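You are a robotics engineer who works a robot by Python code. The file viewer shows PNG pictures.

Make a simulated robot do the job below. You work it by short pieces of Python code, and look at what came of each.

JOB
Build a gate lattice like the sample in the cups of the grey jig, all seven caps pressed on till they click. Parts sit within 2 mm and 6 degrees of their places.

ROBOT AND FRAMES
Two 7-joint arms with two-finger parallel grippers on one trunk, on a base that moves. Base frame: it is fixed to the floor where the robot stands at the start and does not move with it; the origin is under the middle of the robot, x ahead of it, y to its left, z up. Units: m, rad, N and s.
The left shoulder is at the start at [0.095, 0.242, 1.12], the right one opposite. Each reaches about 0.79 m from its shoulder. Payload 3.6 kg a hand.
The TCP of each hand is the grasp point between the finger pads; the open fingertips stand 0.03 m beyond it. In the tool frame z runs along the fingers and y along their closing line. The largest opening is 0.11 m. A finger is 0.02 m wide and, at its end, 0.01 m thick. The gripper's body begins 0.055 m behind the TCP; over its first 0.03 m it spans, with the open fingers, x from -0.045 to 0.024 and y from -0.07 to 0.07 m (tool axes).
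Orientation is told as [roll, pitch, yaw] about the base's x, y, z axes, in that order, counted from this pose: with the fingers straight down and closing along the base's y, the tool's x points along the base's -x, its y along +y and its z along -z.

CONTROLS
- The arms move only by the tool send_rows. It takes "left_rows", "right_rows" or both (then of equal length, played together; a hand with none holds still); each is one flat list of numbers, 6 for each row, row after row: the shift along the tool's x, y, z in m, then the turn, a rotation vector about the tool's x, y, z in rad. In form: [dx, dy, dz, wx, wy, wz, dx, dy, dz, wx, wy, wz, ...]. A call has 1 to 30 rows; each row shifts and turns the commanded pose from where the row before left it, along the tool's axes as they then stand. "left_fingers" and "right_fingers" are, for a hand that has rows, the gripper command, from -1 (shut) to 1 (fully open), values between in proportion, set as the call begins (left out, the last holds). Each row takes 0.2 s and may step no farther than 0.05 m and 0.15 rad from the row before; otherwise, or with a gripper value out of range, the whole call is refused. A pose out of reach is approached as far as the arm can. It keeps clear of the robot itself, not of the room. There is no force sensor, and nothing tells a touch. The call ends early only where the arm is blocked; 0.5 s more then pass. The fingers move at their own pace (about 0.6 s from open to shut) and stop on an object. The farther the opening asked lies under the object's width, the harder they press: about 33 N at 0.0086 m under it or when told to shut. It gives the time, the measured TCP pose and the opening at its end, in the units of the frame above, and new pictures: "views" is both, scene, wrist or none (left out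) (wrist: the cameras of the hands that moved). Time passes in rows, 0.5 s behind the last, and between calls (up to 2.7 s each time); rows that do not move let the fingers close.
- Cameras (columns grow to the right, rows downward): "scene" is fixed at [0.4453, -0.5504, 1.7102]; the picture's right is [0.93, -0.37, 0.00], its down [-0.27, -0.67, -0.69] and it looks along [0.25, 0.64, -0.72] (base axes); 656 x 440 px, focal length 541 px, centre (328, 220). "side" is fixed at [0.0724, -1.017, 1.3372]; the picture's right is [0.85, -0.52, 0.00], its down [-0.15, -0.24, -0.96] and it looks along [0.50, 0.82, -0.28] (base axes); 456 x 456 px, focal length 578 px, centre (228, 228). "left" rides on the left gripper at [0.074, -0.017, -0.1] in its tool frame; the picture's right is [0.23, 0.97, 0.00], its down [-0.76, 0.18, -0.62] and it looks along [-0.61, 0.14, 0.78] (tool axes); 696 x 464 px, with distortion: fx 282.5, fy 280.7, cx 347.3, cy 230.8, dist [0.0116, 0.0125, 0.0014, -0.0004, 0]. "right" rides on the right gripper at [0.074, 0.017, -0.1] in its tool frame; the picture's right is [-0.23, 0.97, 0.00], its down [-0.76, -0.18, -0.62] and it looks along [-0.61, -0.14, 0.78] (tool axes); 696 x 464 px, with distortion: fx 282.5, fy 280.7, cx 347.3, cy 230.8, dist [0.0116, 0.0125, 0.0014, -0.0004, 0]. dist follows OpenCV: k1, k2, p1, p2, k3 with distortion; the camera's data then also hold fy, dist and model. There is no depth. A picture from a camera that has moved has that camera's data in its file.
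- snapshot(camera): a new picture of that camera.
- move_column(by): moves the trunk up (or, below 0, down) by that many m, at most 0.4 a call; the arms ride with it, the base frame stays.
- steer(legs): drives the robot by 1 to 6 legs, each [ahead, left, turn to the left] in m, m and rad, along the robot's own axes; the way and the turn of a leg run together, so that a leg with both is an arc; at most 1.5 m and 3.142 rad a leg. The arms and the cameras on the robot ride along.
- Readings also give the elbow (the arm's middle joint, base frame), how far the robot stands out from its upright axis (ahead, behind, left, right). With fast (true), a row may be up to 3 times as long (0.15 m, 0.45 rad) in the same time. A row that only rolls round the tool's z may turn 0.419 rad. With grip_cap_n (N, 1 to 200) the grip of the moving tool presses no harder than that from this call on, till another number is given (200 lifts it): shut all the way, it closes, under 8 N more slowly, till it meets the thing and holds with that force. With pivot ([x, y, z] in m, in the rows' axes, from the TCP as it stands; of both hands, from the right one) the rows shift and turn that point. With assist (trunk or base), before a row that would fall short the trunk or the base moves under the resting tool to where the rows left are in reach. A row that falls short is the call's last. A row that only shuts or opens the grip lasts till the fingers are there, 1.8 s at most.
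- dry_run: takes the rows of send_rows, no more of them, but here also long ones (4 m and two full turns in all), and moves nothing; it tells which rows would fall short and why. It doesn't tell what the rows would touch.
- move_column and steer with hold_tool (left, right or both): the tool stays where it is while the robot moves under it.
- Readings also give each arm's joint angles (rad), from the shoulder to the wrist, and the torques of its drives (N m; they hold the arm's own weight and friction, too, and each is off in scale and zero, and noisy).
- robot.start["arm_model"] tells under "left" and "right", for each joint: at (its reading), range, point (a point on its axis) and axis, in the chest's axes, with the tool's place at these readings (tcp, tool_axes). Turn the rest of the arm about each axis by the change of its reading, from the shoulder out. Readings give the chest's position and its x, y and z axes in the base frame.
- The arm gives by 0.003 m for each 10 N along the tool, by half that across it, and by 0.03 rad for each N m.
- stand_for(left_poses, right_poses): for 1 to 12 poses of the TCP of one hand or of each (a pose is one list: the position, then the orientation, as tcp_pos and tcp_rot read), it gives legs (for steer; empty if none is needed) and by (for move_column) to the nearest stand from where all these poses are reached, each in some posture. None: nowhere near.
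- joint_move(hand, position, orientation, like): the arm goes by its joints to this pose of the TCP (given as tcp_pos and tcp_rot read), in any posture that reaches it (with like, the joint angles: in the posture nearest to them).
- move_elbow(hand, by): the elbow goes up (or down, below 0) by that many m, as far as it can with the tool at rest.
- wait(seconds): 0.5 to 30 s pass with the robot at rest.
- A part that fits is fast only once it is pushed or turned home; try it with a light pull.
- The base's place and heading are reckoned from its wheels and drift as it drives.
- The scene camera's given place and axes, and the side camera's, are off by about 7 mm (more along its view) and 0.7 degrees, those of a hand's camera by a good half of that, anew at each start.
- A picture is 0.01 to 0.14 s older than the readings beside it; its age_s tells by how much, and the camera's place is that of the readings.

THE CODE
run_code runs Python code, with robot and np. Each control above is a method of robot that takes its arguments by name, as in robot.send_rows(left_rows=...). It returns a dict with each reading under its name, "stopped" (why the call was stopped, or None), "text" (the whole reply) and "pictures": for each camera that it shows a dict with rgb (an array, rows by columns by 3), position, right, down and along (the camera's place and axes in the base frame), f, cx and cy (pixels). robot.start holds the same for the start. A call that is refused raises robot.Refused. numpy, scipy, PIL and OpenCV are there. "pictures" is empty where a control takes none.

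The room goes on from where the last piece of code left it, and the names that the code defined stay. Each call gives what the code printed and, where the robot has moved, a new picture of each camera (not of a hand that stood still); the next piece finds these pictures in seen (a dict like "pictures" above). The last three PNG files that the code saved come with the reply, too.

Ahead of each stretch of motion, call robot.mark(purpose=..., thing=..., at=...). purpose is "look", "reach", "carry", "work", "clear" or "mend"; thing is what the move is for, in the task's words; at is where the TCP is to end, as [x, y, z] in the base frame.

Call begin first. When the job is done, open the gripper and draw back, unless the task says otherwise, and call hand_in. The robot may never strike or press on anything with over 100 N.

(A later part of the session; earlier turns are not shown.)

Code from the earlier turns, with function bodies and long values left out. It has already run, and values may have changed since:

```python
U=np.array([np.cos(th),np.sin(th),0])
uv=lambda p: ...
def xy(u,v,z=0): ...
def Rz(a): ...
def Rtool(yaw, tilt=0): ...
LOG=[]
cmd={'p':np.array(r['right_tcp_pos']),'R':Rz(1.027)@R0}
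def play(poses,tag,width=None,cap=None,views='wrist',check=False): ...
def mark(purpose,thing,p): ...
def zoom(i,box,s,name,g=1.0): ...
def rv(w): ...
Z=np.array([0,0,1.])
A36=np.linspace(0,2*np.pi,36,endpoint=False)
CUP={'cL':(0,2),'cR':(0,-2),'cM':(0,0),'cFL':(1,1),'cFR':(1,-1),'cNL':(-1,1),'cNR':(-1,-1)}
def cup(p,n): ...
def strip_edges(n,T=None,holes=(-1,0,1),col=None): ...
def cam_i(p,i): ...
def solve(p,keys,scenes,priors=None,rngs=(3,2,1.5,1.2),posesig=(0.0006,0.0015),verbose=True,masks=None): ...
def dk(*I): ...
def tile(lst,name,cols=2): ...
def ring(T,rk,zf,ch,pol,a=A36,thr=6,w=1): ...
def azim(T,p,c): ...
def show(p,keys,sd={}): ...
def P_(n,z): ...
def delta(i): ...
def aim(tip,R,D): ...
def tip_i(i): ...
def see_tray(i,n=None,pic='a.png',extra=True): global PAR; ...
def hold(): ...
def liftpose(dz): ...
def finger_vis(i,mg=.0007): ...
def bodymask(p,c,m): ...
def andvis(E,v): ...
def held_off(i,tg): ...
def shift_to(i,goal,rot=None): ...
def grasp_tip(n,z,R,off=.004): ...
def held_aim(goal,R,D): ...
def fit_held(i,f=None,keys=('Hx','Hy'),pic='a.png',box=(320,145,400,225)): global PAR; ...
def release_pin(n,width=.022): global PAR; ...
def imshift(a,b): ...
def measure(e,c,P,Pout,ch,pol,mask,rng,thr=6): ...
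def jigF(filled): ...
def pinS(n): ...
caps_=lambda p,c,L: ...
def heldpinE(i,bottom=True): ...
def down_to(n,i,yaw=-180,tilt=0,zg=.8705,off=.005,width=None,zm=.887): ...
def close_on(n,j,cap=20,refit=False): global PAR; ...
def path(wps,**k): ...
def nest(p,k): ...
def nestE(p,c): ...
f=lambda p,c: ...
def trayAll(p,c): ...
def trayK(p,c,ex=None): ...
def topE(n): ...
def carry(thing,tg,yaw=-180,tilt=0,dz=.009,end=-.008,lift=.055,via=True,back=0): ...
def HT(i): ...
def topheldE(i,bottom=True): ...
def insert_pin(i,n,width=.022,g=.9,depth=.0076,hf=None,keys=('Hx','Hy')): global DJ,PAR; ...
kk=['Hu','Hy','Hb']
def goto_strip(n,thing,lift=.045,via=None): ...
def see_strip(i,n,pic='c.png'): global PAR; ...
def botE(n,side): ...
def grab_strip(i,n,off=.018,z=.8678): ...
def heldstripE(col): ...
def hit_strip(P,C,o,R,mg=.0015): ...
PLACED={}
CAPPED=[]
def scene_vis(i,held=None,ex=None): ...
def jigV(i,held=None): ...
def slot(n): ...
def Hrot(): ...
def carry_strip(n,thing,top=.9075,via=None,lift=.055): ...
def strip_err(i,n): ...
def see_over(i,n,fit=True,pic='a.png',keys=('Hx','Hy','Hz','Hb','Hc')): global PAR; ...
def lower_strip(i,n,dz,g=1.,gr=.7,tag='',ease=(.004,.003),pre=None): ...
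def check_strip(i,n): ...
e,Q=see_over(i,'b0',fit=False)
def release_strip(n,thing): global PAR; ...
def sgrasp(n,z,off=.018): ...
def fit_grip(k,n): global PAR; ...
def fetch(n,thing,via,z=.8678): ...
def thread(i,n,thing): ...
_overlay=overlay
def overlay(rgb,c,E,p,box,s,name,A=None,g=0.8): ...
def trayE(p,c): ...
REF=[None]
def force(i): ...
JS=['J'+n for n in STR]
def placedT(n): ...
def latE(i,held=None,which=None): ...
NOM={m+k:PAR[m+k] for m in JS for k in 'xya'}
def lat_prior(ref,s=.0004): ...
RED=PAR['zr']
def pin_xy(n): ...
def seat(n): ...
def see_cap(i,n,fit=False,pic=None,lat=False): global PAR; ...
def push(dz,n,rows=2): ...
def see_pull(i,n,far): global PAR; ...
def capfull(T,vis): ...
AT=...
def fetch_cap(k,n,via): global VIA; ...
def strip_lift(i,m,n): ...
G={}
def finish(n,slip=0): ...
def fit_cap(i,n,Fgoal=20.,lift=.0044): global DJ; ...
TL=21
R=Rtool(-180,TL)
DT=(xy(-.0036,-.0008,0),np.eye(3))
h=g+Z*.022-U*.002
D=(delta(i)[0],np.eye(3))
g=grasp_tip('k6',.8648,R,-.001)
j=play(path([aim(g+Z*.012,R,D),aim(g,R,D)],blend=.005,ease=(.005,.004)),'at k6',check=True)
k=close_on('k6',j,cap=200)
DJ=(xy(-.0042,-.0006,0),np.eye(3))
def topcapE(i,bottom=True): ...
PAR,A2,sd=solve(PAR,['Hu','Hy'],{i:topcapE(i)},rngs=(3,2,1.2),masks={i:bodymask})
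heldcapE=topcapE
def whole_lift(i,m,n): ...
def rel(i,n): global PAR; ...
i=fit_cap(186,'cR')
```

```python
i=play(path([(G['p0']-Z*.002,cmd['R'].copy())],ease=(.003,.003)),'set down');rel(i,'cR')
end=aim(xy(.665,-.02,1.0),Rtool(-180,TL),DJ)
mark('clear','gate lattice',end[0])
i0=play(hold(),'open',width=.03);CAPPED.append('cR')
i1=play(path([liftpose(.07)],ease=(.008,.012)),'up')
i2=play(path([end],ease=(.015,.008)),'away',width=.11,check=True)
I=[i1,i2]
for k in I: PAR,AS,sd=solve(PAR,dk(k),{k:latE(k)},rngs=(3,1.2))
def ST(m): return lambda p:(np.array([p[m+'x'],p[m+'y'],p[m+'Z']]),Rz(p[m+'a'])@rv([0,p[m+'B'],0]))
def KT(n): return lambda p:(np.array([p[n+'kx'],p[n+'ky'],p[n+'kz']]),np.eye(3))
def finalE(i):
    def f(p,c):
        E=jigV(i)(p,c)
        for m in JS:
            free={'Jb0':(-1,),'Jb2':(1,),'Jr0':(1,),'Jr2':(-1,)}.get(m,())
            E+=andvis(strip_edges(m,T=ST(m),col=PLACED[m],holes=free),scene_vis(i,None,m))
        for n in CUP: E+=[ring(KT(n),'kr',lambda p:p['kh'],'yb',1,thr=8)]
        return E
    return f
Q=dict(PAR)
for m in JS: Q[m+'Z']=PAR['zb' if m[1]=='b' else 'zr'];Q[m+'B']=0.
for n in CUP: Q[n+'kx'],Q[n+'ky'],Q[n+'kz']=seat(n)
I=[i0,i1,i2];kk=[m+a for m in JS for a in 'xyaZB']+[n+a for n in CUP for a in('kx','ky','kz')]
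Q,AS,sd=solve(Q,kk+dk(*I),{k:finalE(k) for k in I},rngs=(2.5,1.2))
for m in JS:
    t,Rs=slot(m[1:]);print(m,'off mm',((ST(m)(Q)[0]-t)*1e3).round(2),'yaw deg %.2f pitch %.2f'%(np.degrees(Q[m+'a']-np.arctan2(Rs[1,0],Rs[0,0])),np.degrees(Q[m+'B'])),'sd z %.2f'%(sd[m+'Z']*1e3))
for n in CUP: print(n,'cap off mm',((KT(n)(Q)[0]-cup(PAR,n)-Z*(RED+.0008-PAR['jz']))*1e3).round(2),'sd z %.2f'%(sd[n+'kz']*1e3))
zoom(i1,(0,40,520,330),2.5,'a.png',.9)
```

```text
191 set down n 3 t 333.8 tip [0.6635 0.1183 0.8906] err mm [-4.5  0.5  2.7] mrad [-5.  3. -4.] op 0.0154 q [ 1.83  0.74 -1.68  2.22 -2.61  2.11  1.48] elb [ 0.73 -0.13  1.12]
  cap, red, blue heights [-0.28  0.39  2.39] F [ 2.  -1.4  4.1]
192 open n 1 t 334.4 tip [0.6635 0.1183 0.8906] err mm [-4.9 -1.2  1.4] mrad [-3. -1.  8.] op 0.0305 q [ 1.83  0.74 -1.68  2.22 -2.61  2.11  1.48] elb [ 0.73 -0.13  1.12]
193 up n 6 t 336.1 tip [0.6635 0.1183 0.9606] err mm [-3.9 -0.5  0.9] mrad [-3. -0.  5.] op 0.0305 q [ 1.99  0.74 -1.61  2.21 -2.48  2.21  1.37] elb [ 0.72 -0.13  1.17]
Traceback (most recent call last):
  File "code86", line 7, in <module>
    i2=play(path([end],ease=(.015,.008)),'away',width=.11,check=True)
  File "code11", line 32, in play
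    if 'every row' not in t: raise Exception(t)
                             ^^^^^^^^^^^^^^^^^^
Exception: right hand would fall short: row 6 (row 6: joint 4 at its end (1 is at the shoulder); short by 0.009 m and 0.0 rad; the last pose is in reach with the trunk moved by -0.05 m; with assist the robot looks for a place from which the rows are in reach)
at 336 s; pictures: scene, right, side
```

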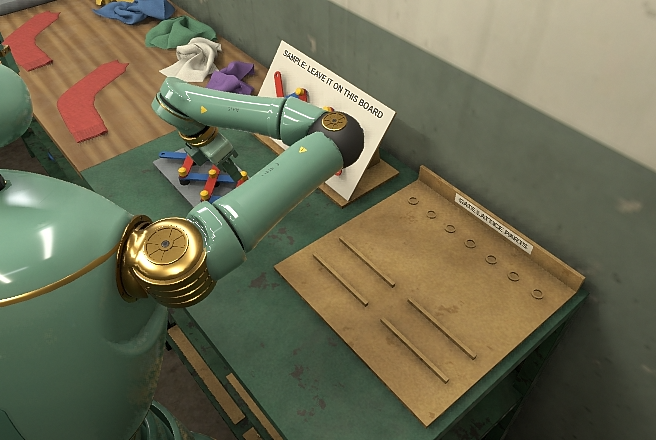

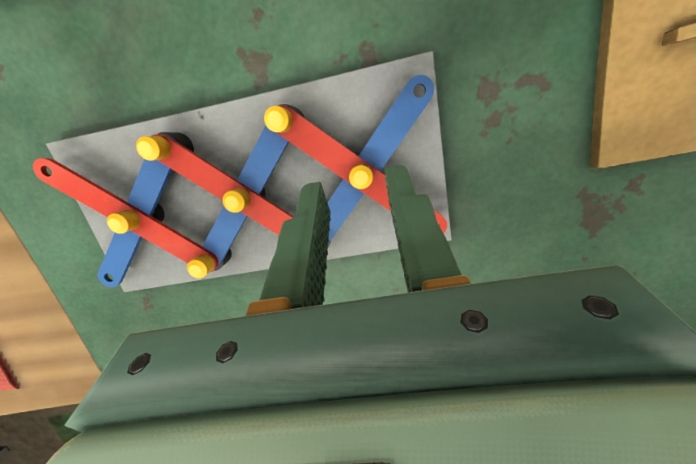

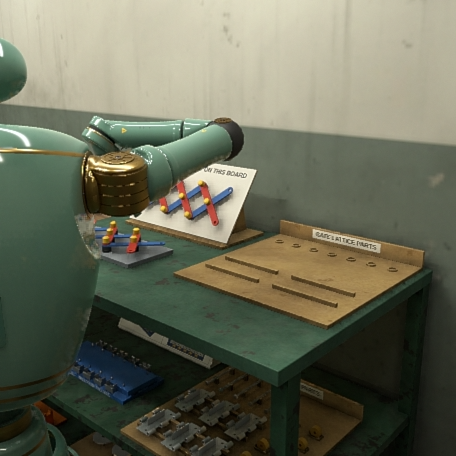

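```python
end=aim(xy(.675,-.02,.99),Rtool(-180,5),DJ)
mark('clear','gate lattice',end[0])
i0,i1=192,193
i2=play(path([end],ease=(.015,.008)),'away',width=.11,check=True)
for k in [i0,i1,i2]: PAR,AS,sd=solve(PAR,dk(k),{k:latE(k)},rngs=(3,1.2),verbose=False)
def ST(m): return lambda p:(np.array([p[m+'x'],p[m+'y'],p[m+'Z']]),Rz(p[m+'a'])@rv([0,p[m+'B'],0]))
def KT(n): return lambda p:(np.array([p[n+'kx'],p[n+'ky'],p[n+'kz']]),np.eye(3))
def finalE(i):
    def f(p,c):
        E=jigV(i)(p,c)
        for m in JS:
            free={'Jb0':(-1,),'Jb2':(1,),'Jr0':(1,),'Jr2':(-1,)}.get(m,())
            E+=andvis(strip_edges(m,T=ST(m),col=PLACED[m],holes=free),scene_vis(i,None,m))
        for n in CUP:
            a0,el=azim(KT(n),p,c);E+=[ring(KT(n),'kr',lambda p:p['kh'],'yb',1,A36 if el<.8 else a0+np.linspace(-1.7,1.7,24),thr=8)]
        return E
    return f
Q=dict(PAR)
for m in JS: Q[m+'Z']=PAR['zb' if m[1]=='b' else 'zr'];Q[m+'B']=0.
for n in CUP: Q[n+'kx'],Q[n+'ky'],Q[n+'kz']=seat(n)
I=[i0,i1,i2];kk=[m+a for m in JS for a in 'xyaZB']+[n+a for n in CUP for a in('kx','ky','kz')]
Q,AS,sd=solve(Q,kk+dk(*I),{k:finalE(k) for k in I},rngs=(2.5,1.2))
for m in JS:
    t,Rs=slot(m[1:]);print(m,'off mm',((ST(m)(Q)[0]-t)*1e3).round(2),'yaw deg %.2f pitch %.2f'%(np.degrees(Q[m+'a']-np.arctan2(Rs[1,0],Rs[0,0])),np.degrees(Q[m+'B'])),'sd z %.2f'%(sd[m+'Z']*1e3))
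for n in CUP: print(n,'cap off mm',((KT(n)(Q)[0]-cup(PAR,n)-Z*(RED+.0008-PAR['jz']))*1e3).round(2),'sd z %.2f'%(sd[n+'kz']*1e3))
zoom(i2,(0,100,280,330),4,'a.png',.7)
```

```text
194 away n 7 t 337.7 tip [ 0.6788 -0.019   0.9897] err mm [-4.1  0.6  0.8] mrad [-1.  2.  6.] op 0.1102 q [ 2.05  1.29 -1.48  2.33 -2.16  2.23  0.98] elb [ 0.69 -0.3   1.15]
 pic 192 n 571 mad 0.12 d [ 0.17  0.17 -0.48 -0.6  -0.45 -0.35]
 pic 193 n 700 mad 0.09 d [-0.19  0.19 -0.73 -0.04  0.62 -0.13]
 pic 194 n 659 mad 0.11 d [-0.23 -0.09 -0.21 -0.32  0.3  -1.1 ]
Jb0 off mm [ 0.1  -0.03  0.36] yaw deg -0.19 pitch -0.07 sd z 0.44
Jb1 off mm [-30.94  16.53   0.2 ] yaw deg 0.25 pitch 0.50 sd z 0.75
Jb2 off mm [-0.68  0.03  0.33] yaw deg -0.38 pitch -0.14 sd z 0.46
Jr0 off mm [ 0.62 -0.31  0.4 ] yaw deg -0.11 pitch 0.08 sd z 0.34
Jr1 off mm [0.58 0.45 0.47] yaw deg 0.07 pitch 0.27 sd z 0.35
Jr2 off mm [-0.44  0.48  0.42] yaw deg -0.81 pitch 0.14 sd z 0.31
cL cap off mm [ 0.21 -0.07  0.17] sd z 0.37
cR cap off mm [-0.32  0.2   0.4 ] sd z 0.25
cM cap off mm [ 0.11 -0.47  0.46] sd z 0.33
cFL cap off mm [ 0.08 -0.2   0.05] sd z 0.33
cFR cap off mm [0.17 0.14 0.46] sd z 0.24
cNL cap off mm [ 0.35 -0.22  0.38] sd z 0.42
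cNR cap off mm [ 2.06 -1.66  3.31] sd z 9.54
at 338 s; pictures: scene, right, side, a.png
```

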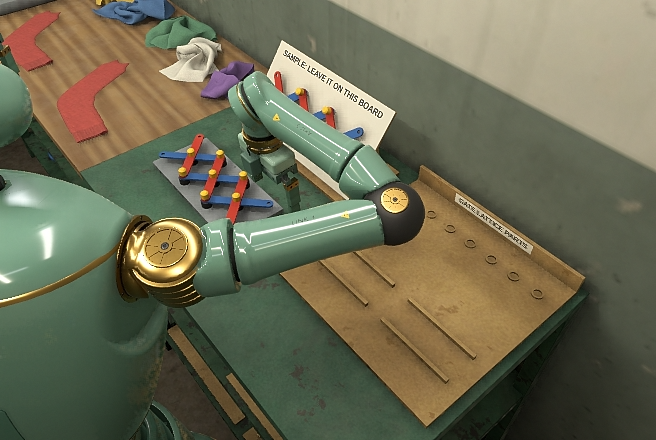

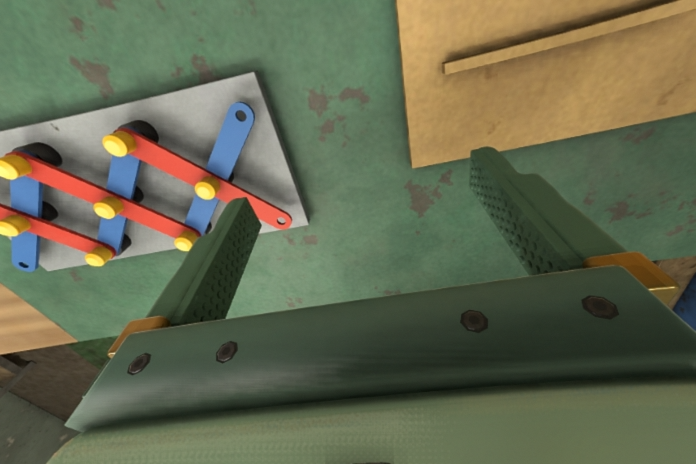

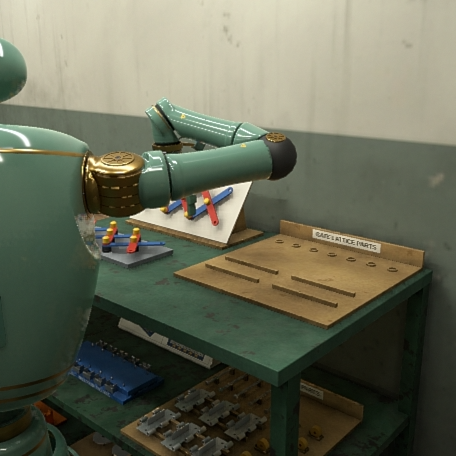

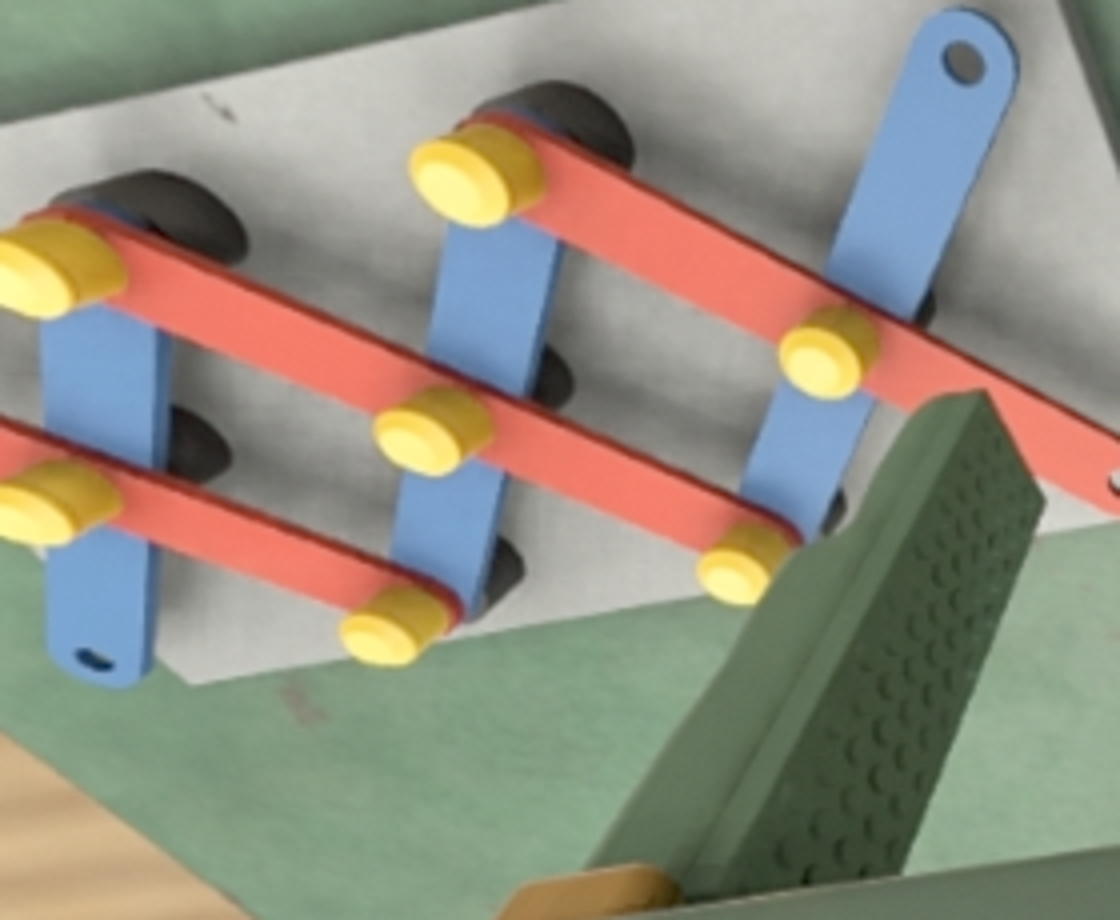

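```python
from PIL import Image
import numpy as np
outs={}
for cam in ["scene","right","side"]:
    r=robot.snapshot(camera=cam)
    p=r["pictures"][cam]
    outs[cam]=p
    im=Image.fromarray(np.asarray(p["rgb"]).astype(np.uint8))
    im=im.resize((im.width*2,im.height*2),Image.LANCZOS)
    im.save(f"final_{cam}.png")
print(r["text"][:1500])
```

```text
taken
at 338 s; pictures: final_scene.png, final_right.png, final_side.png
```

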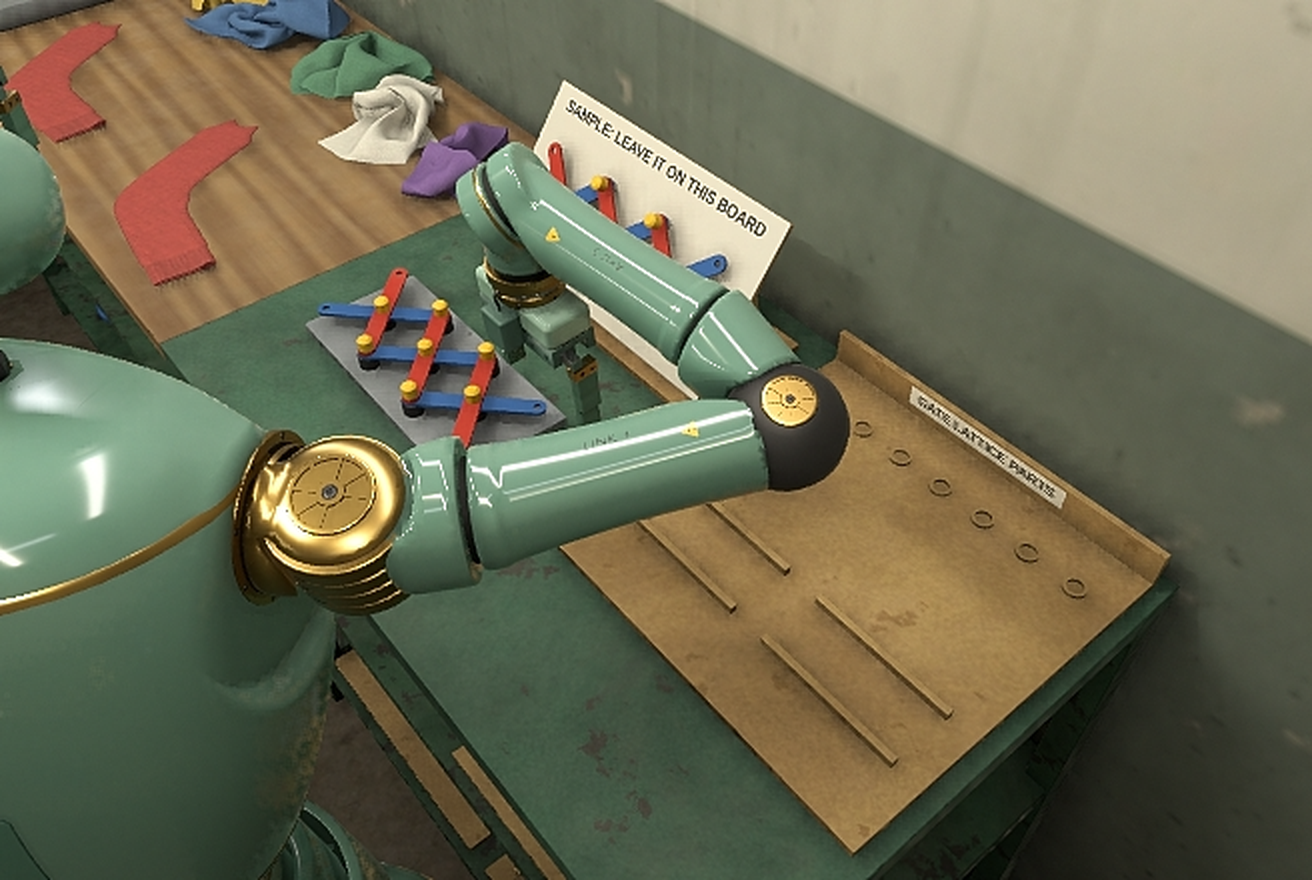

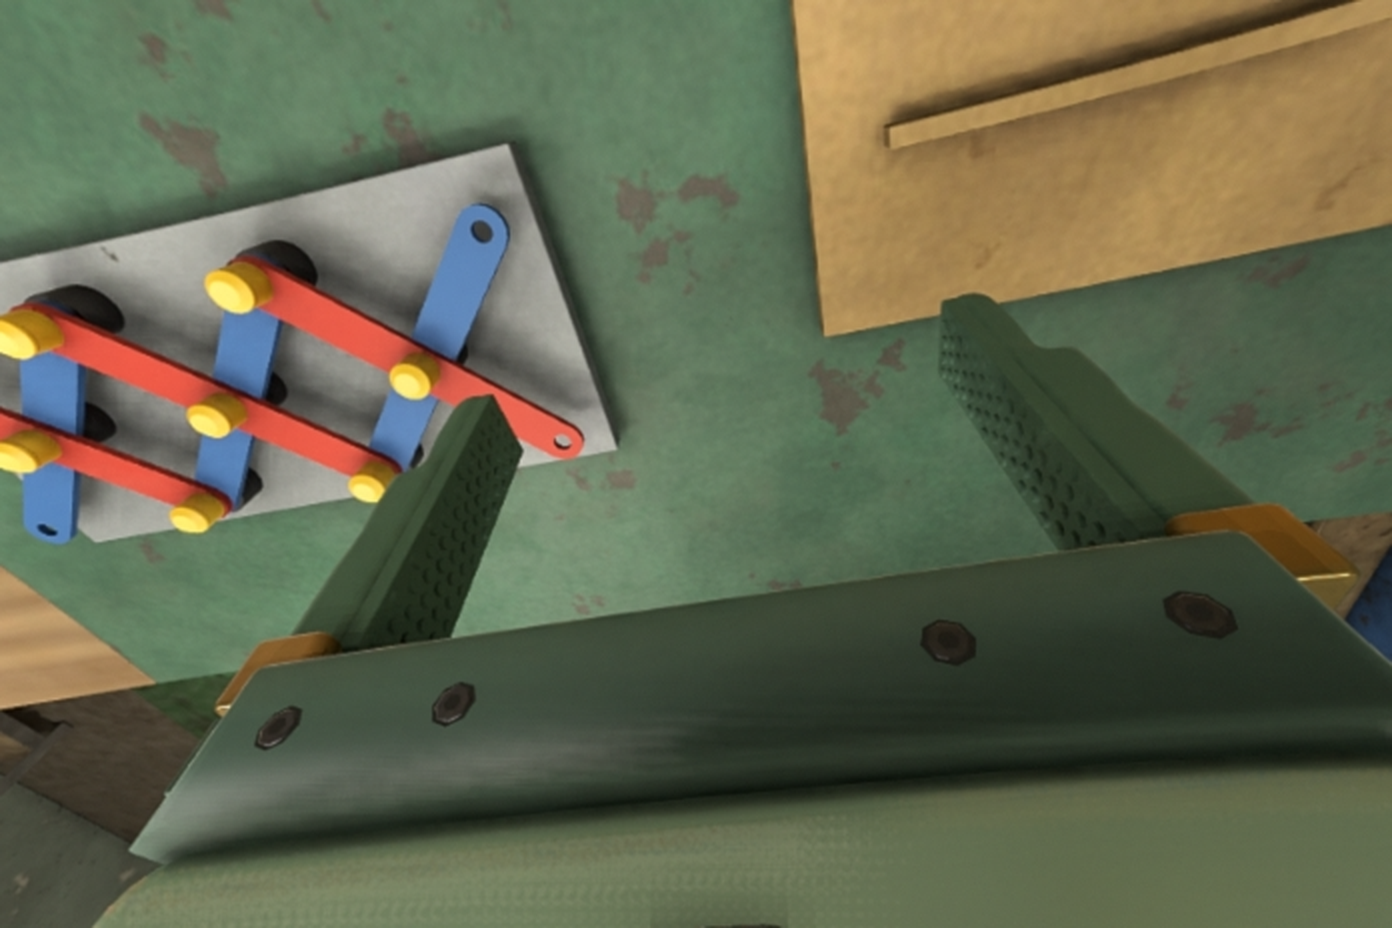

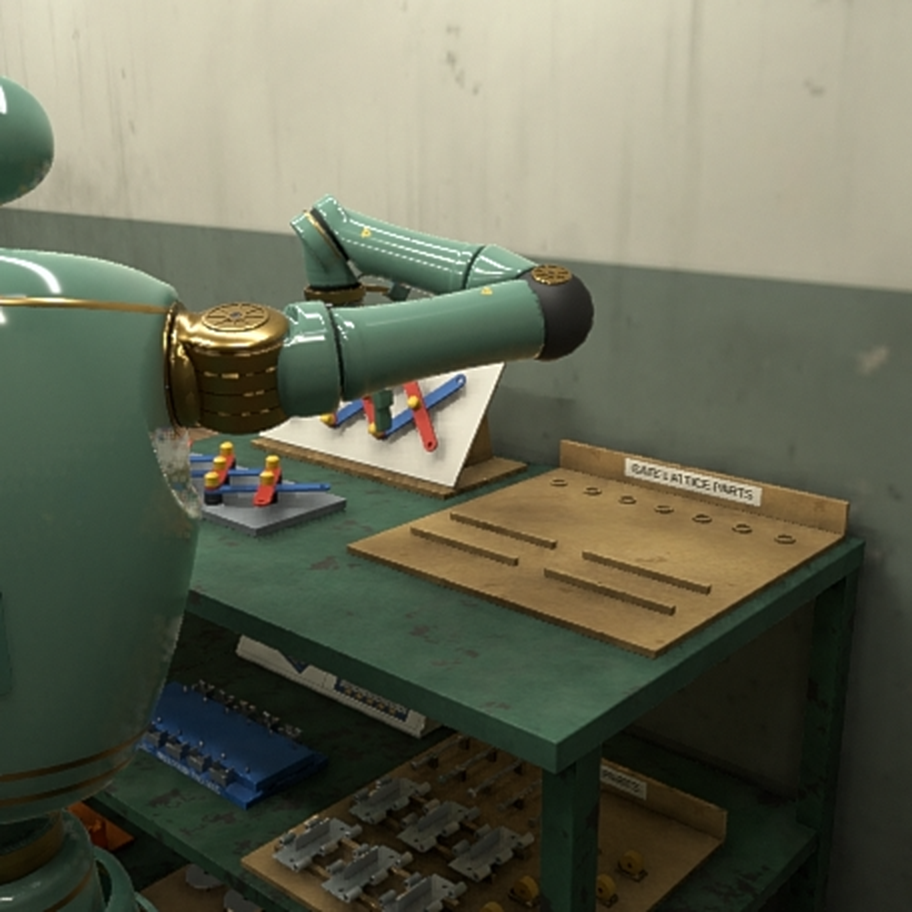

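Request:
hand_in()

```text
Handed in.
```

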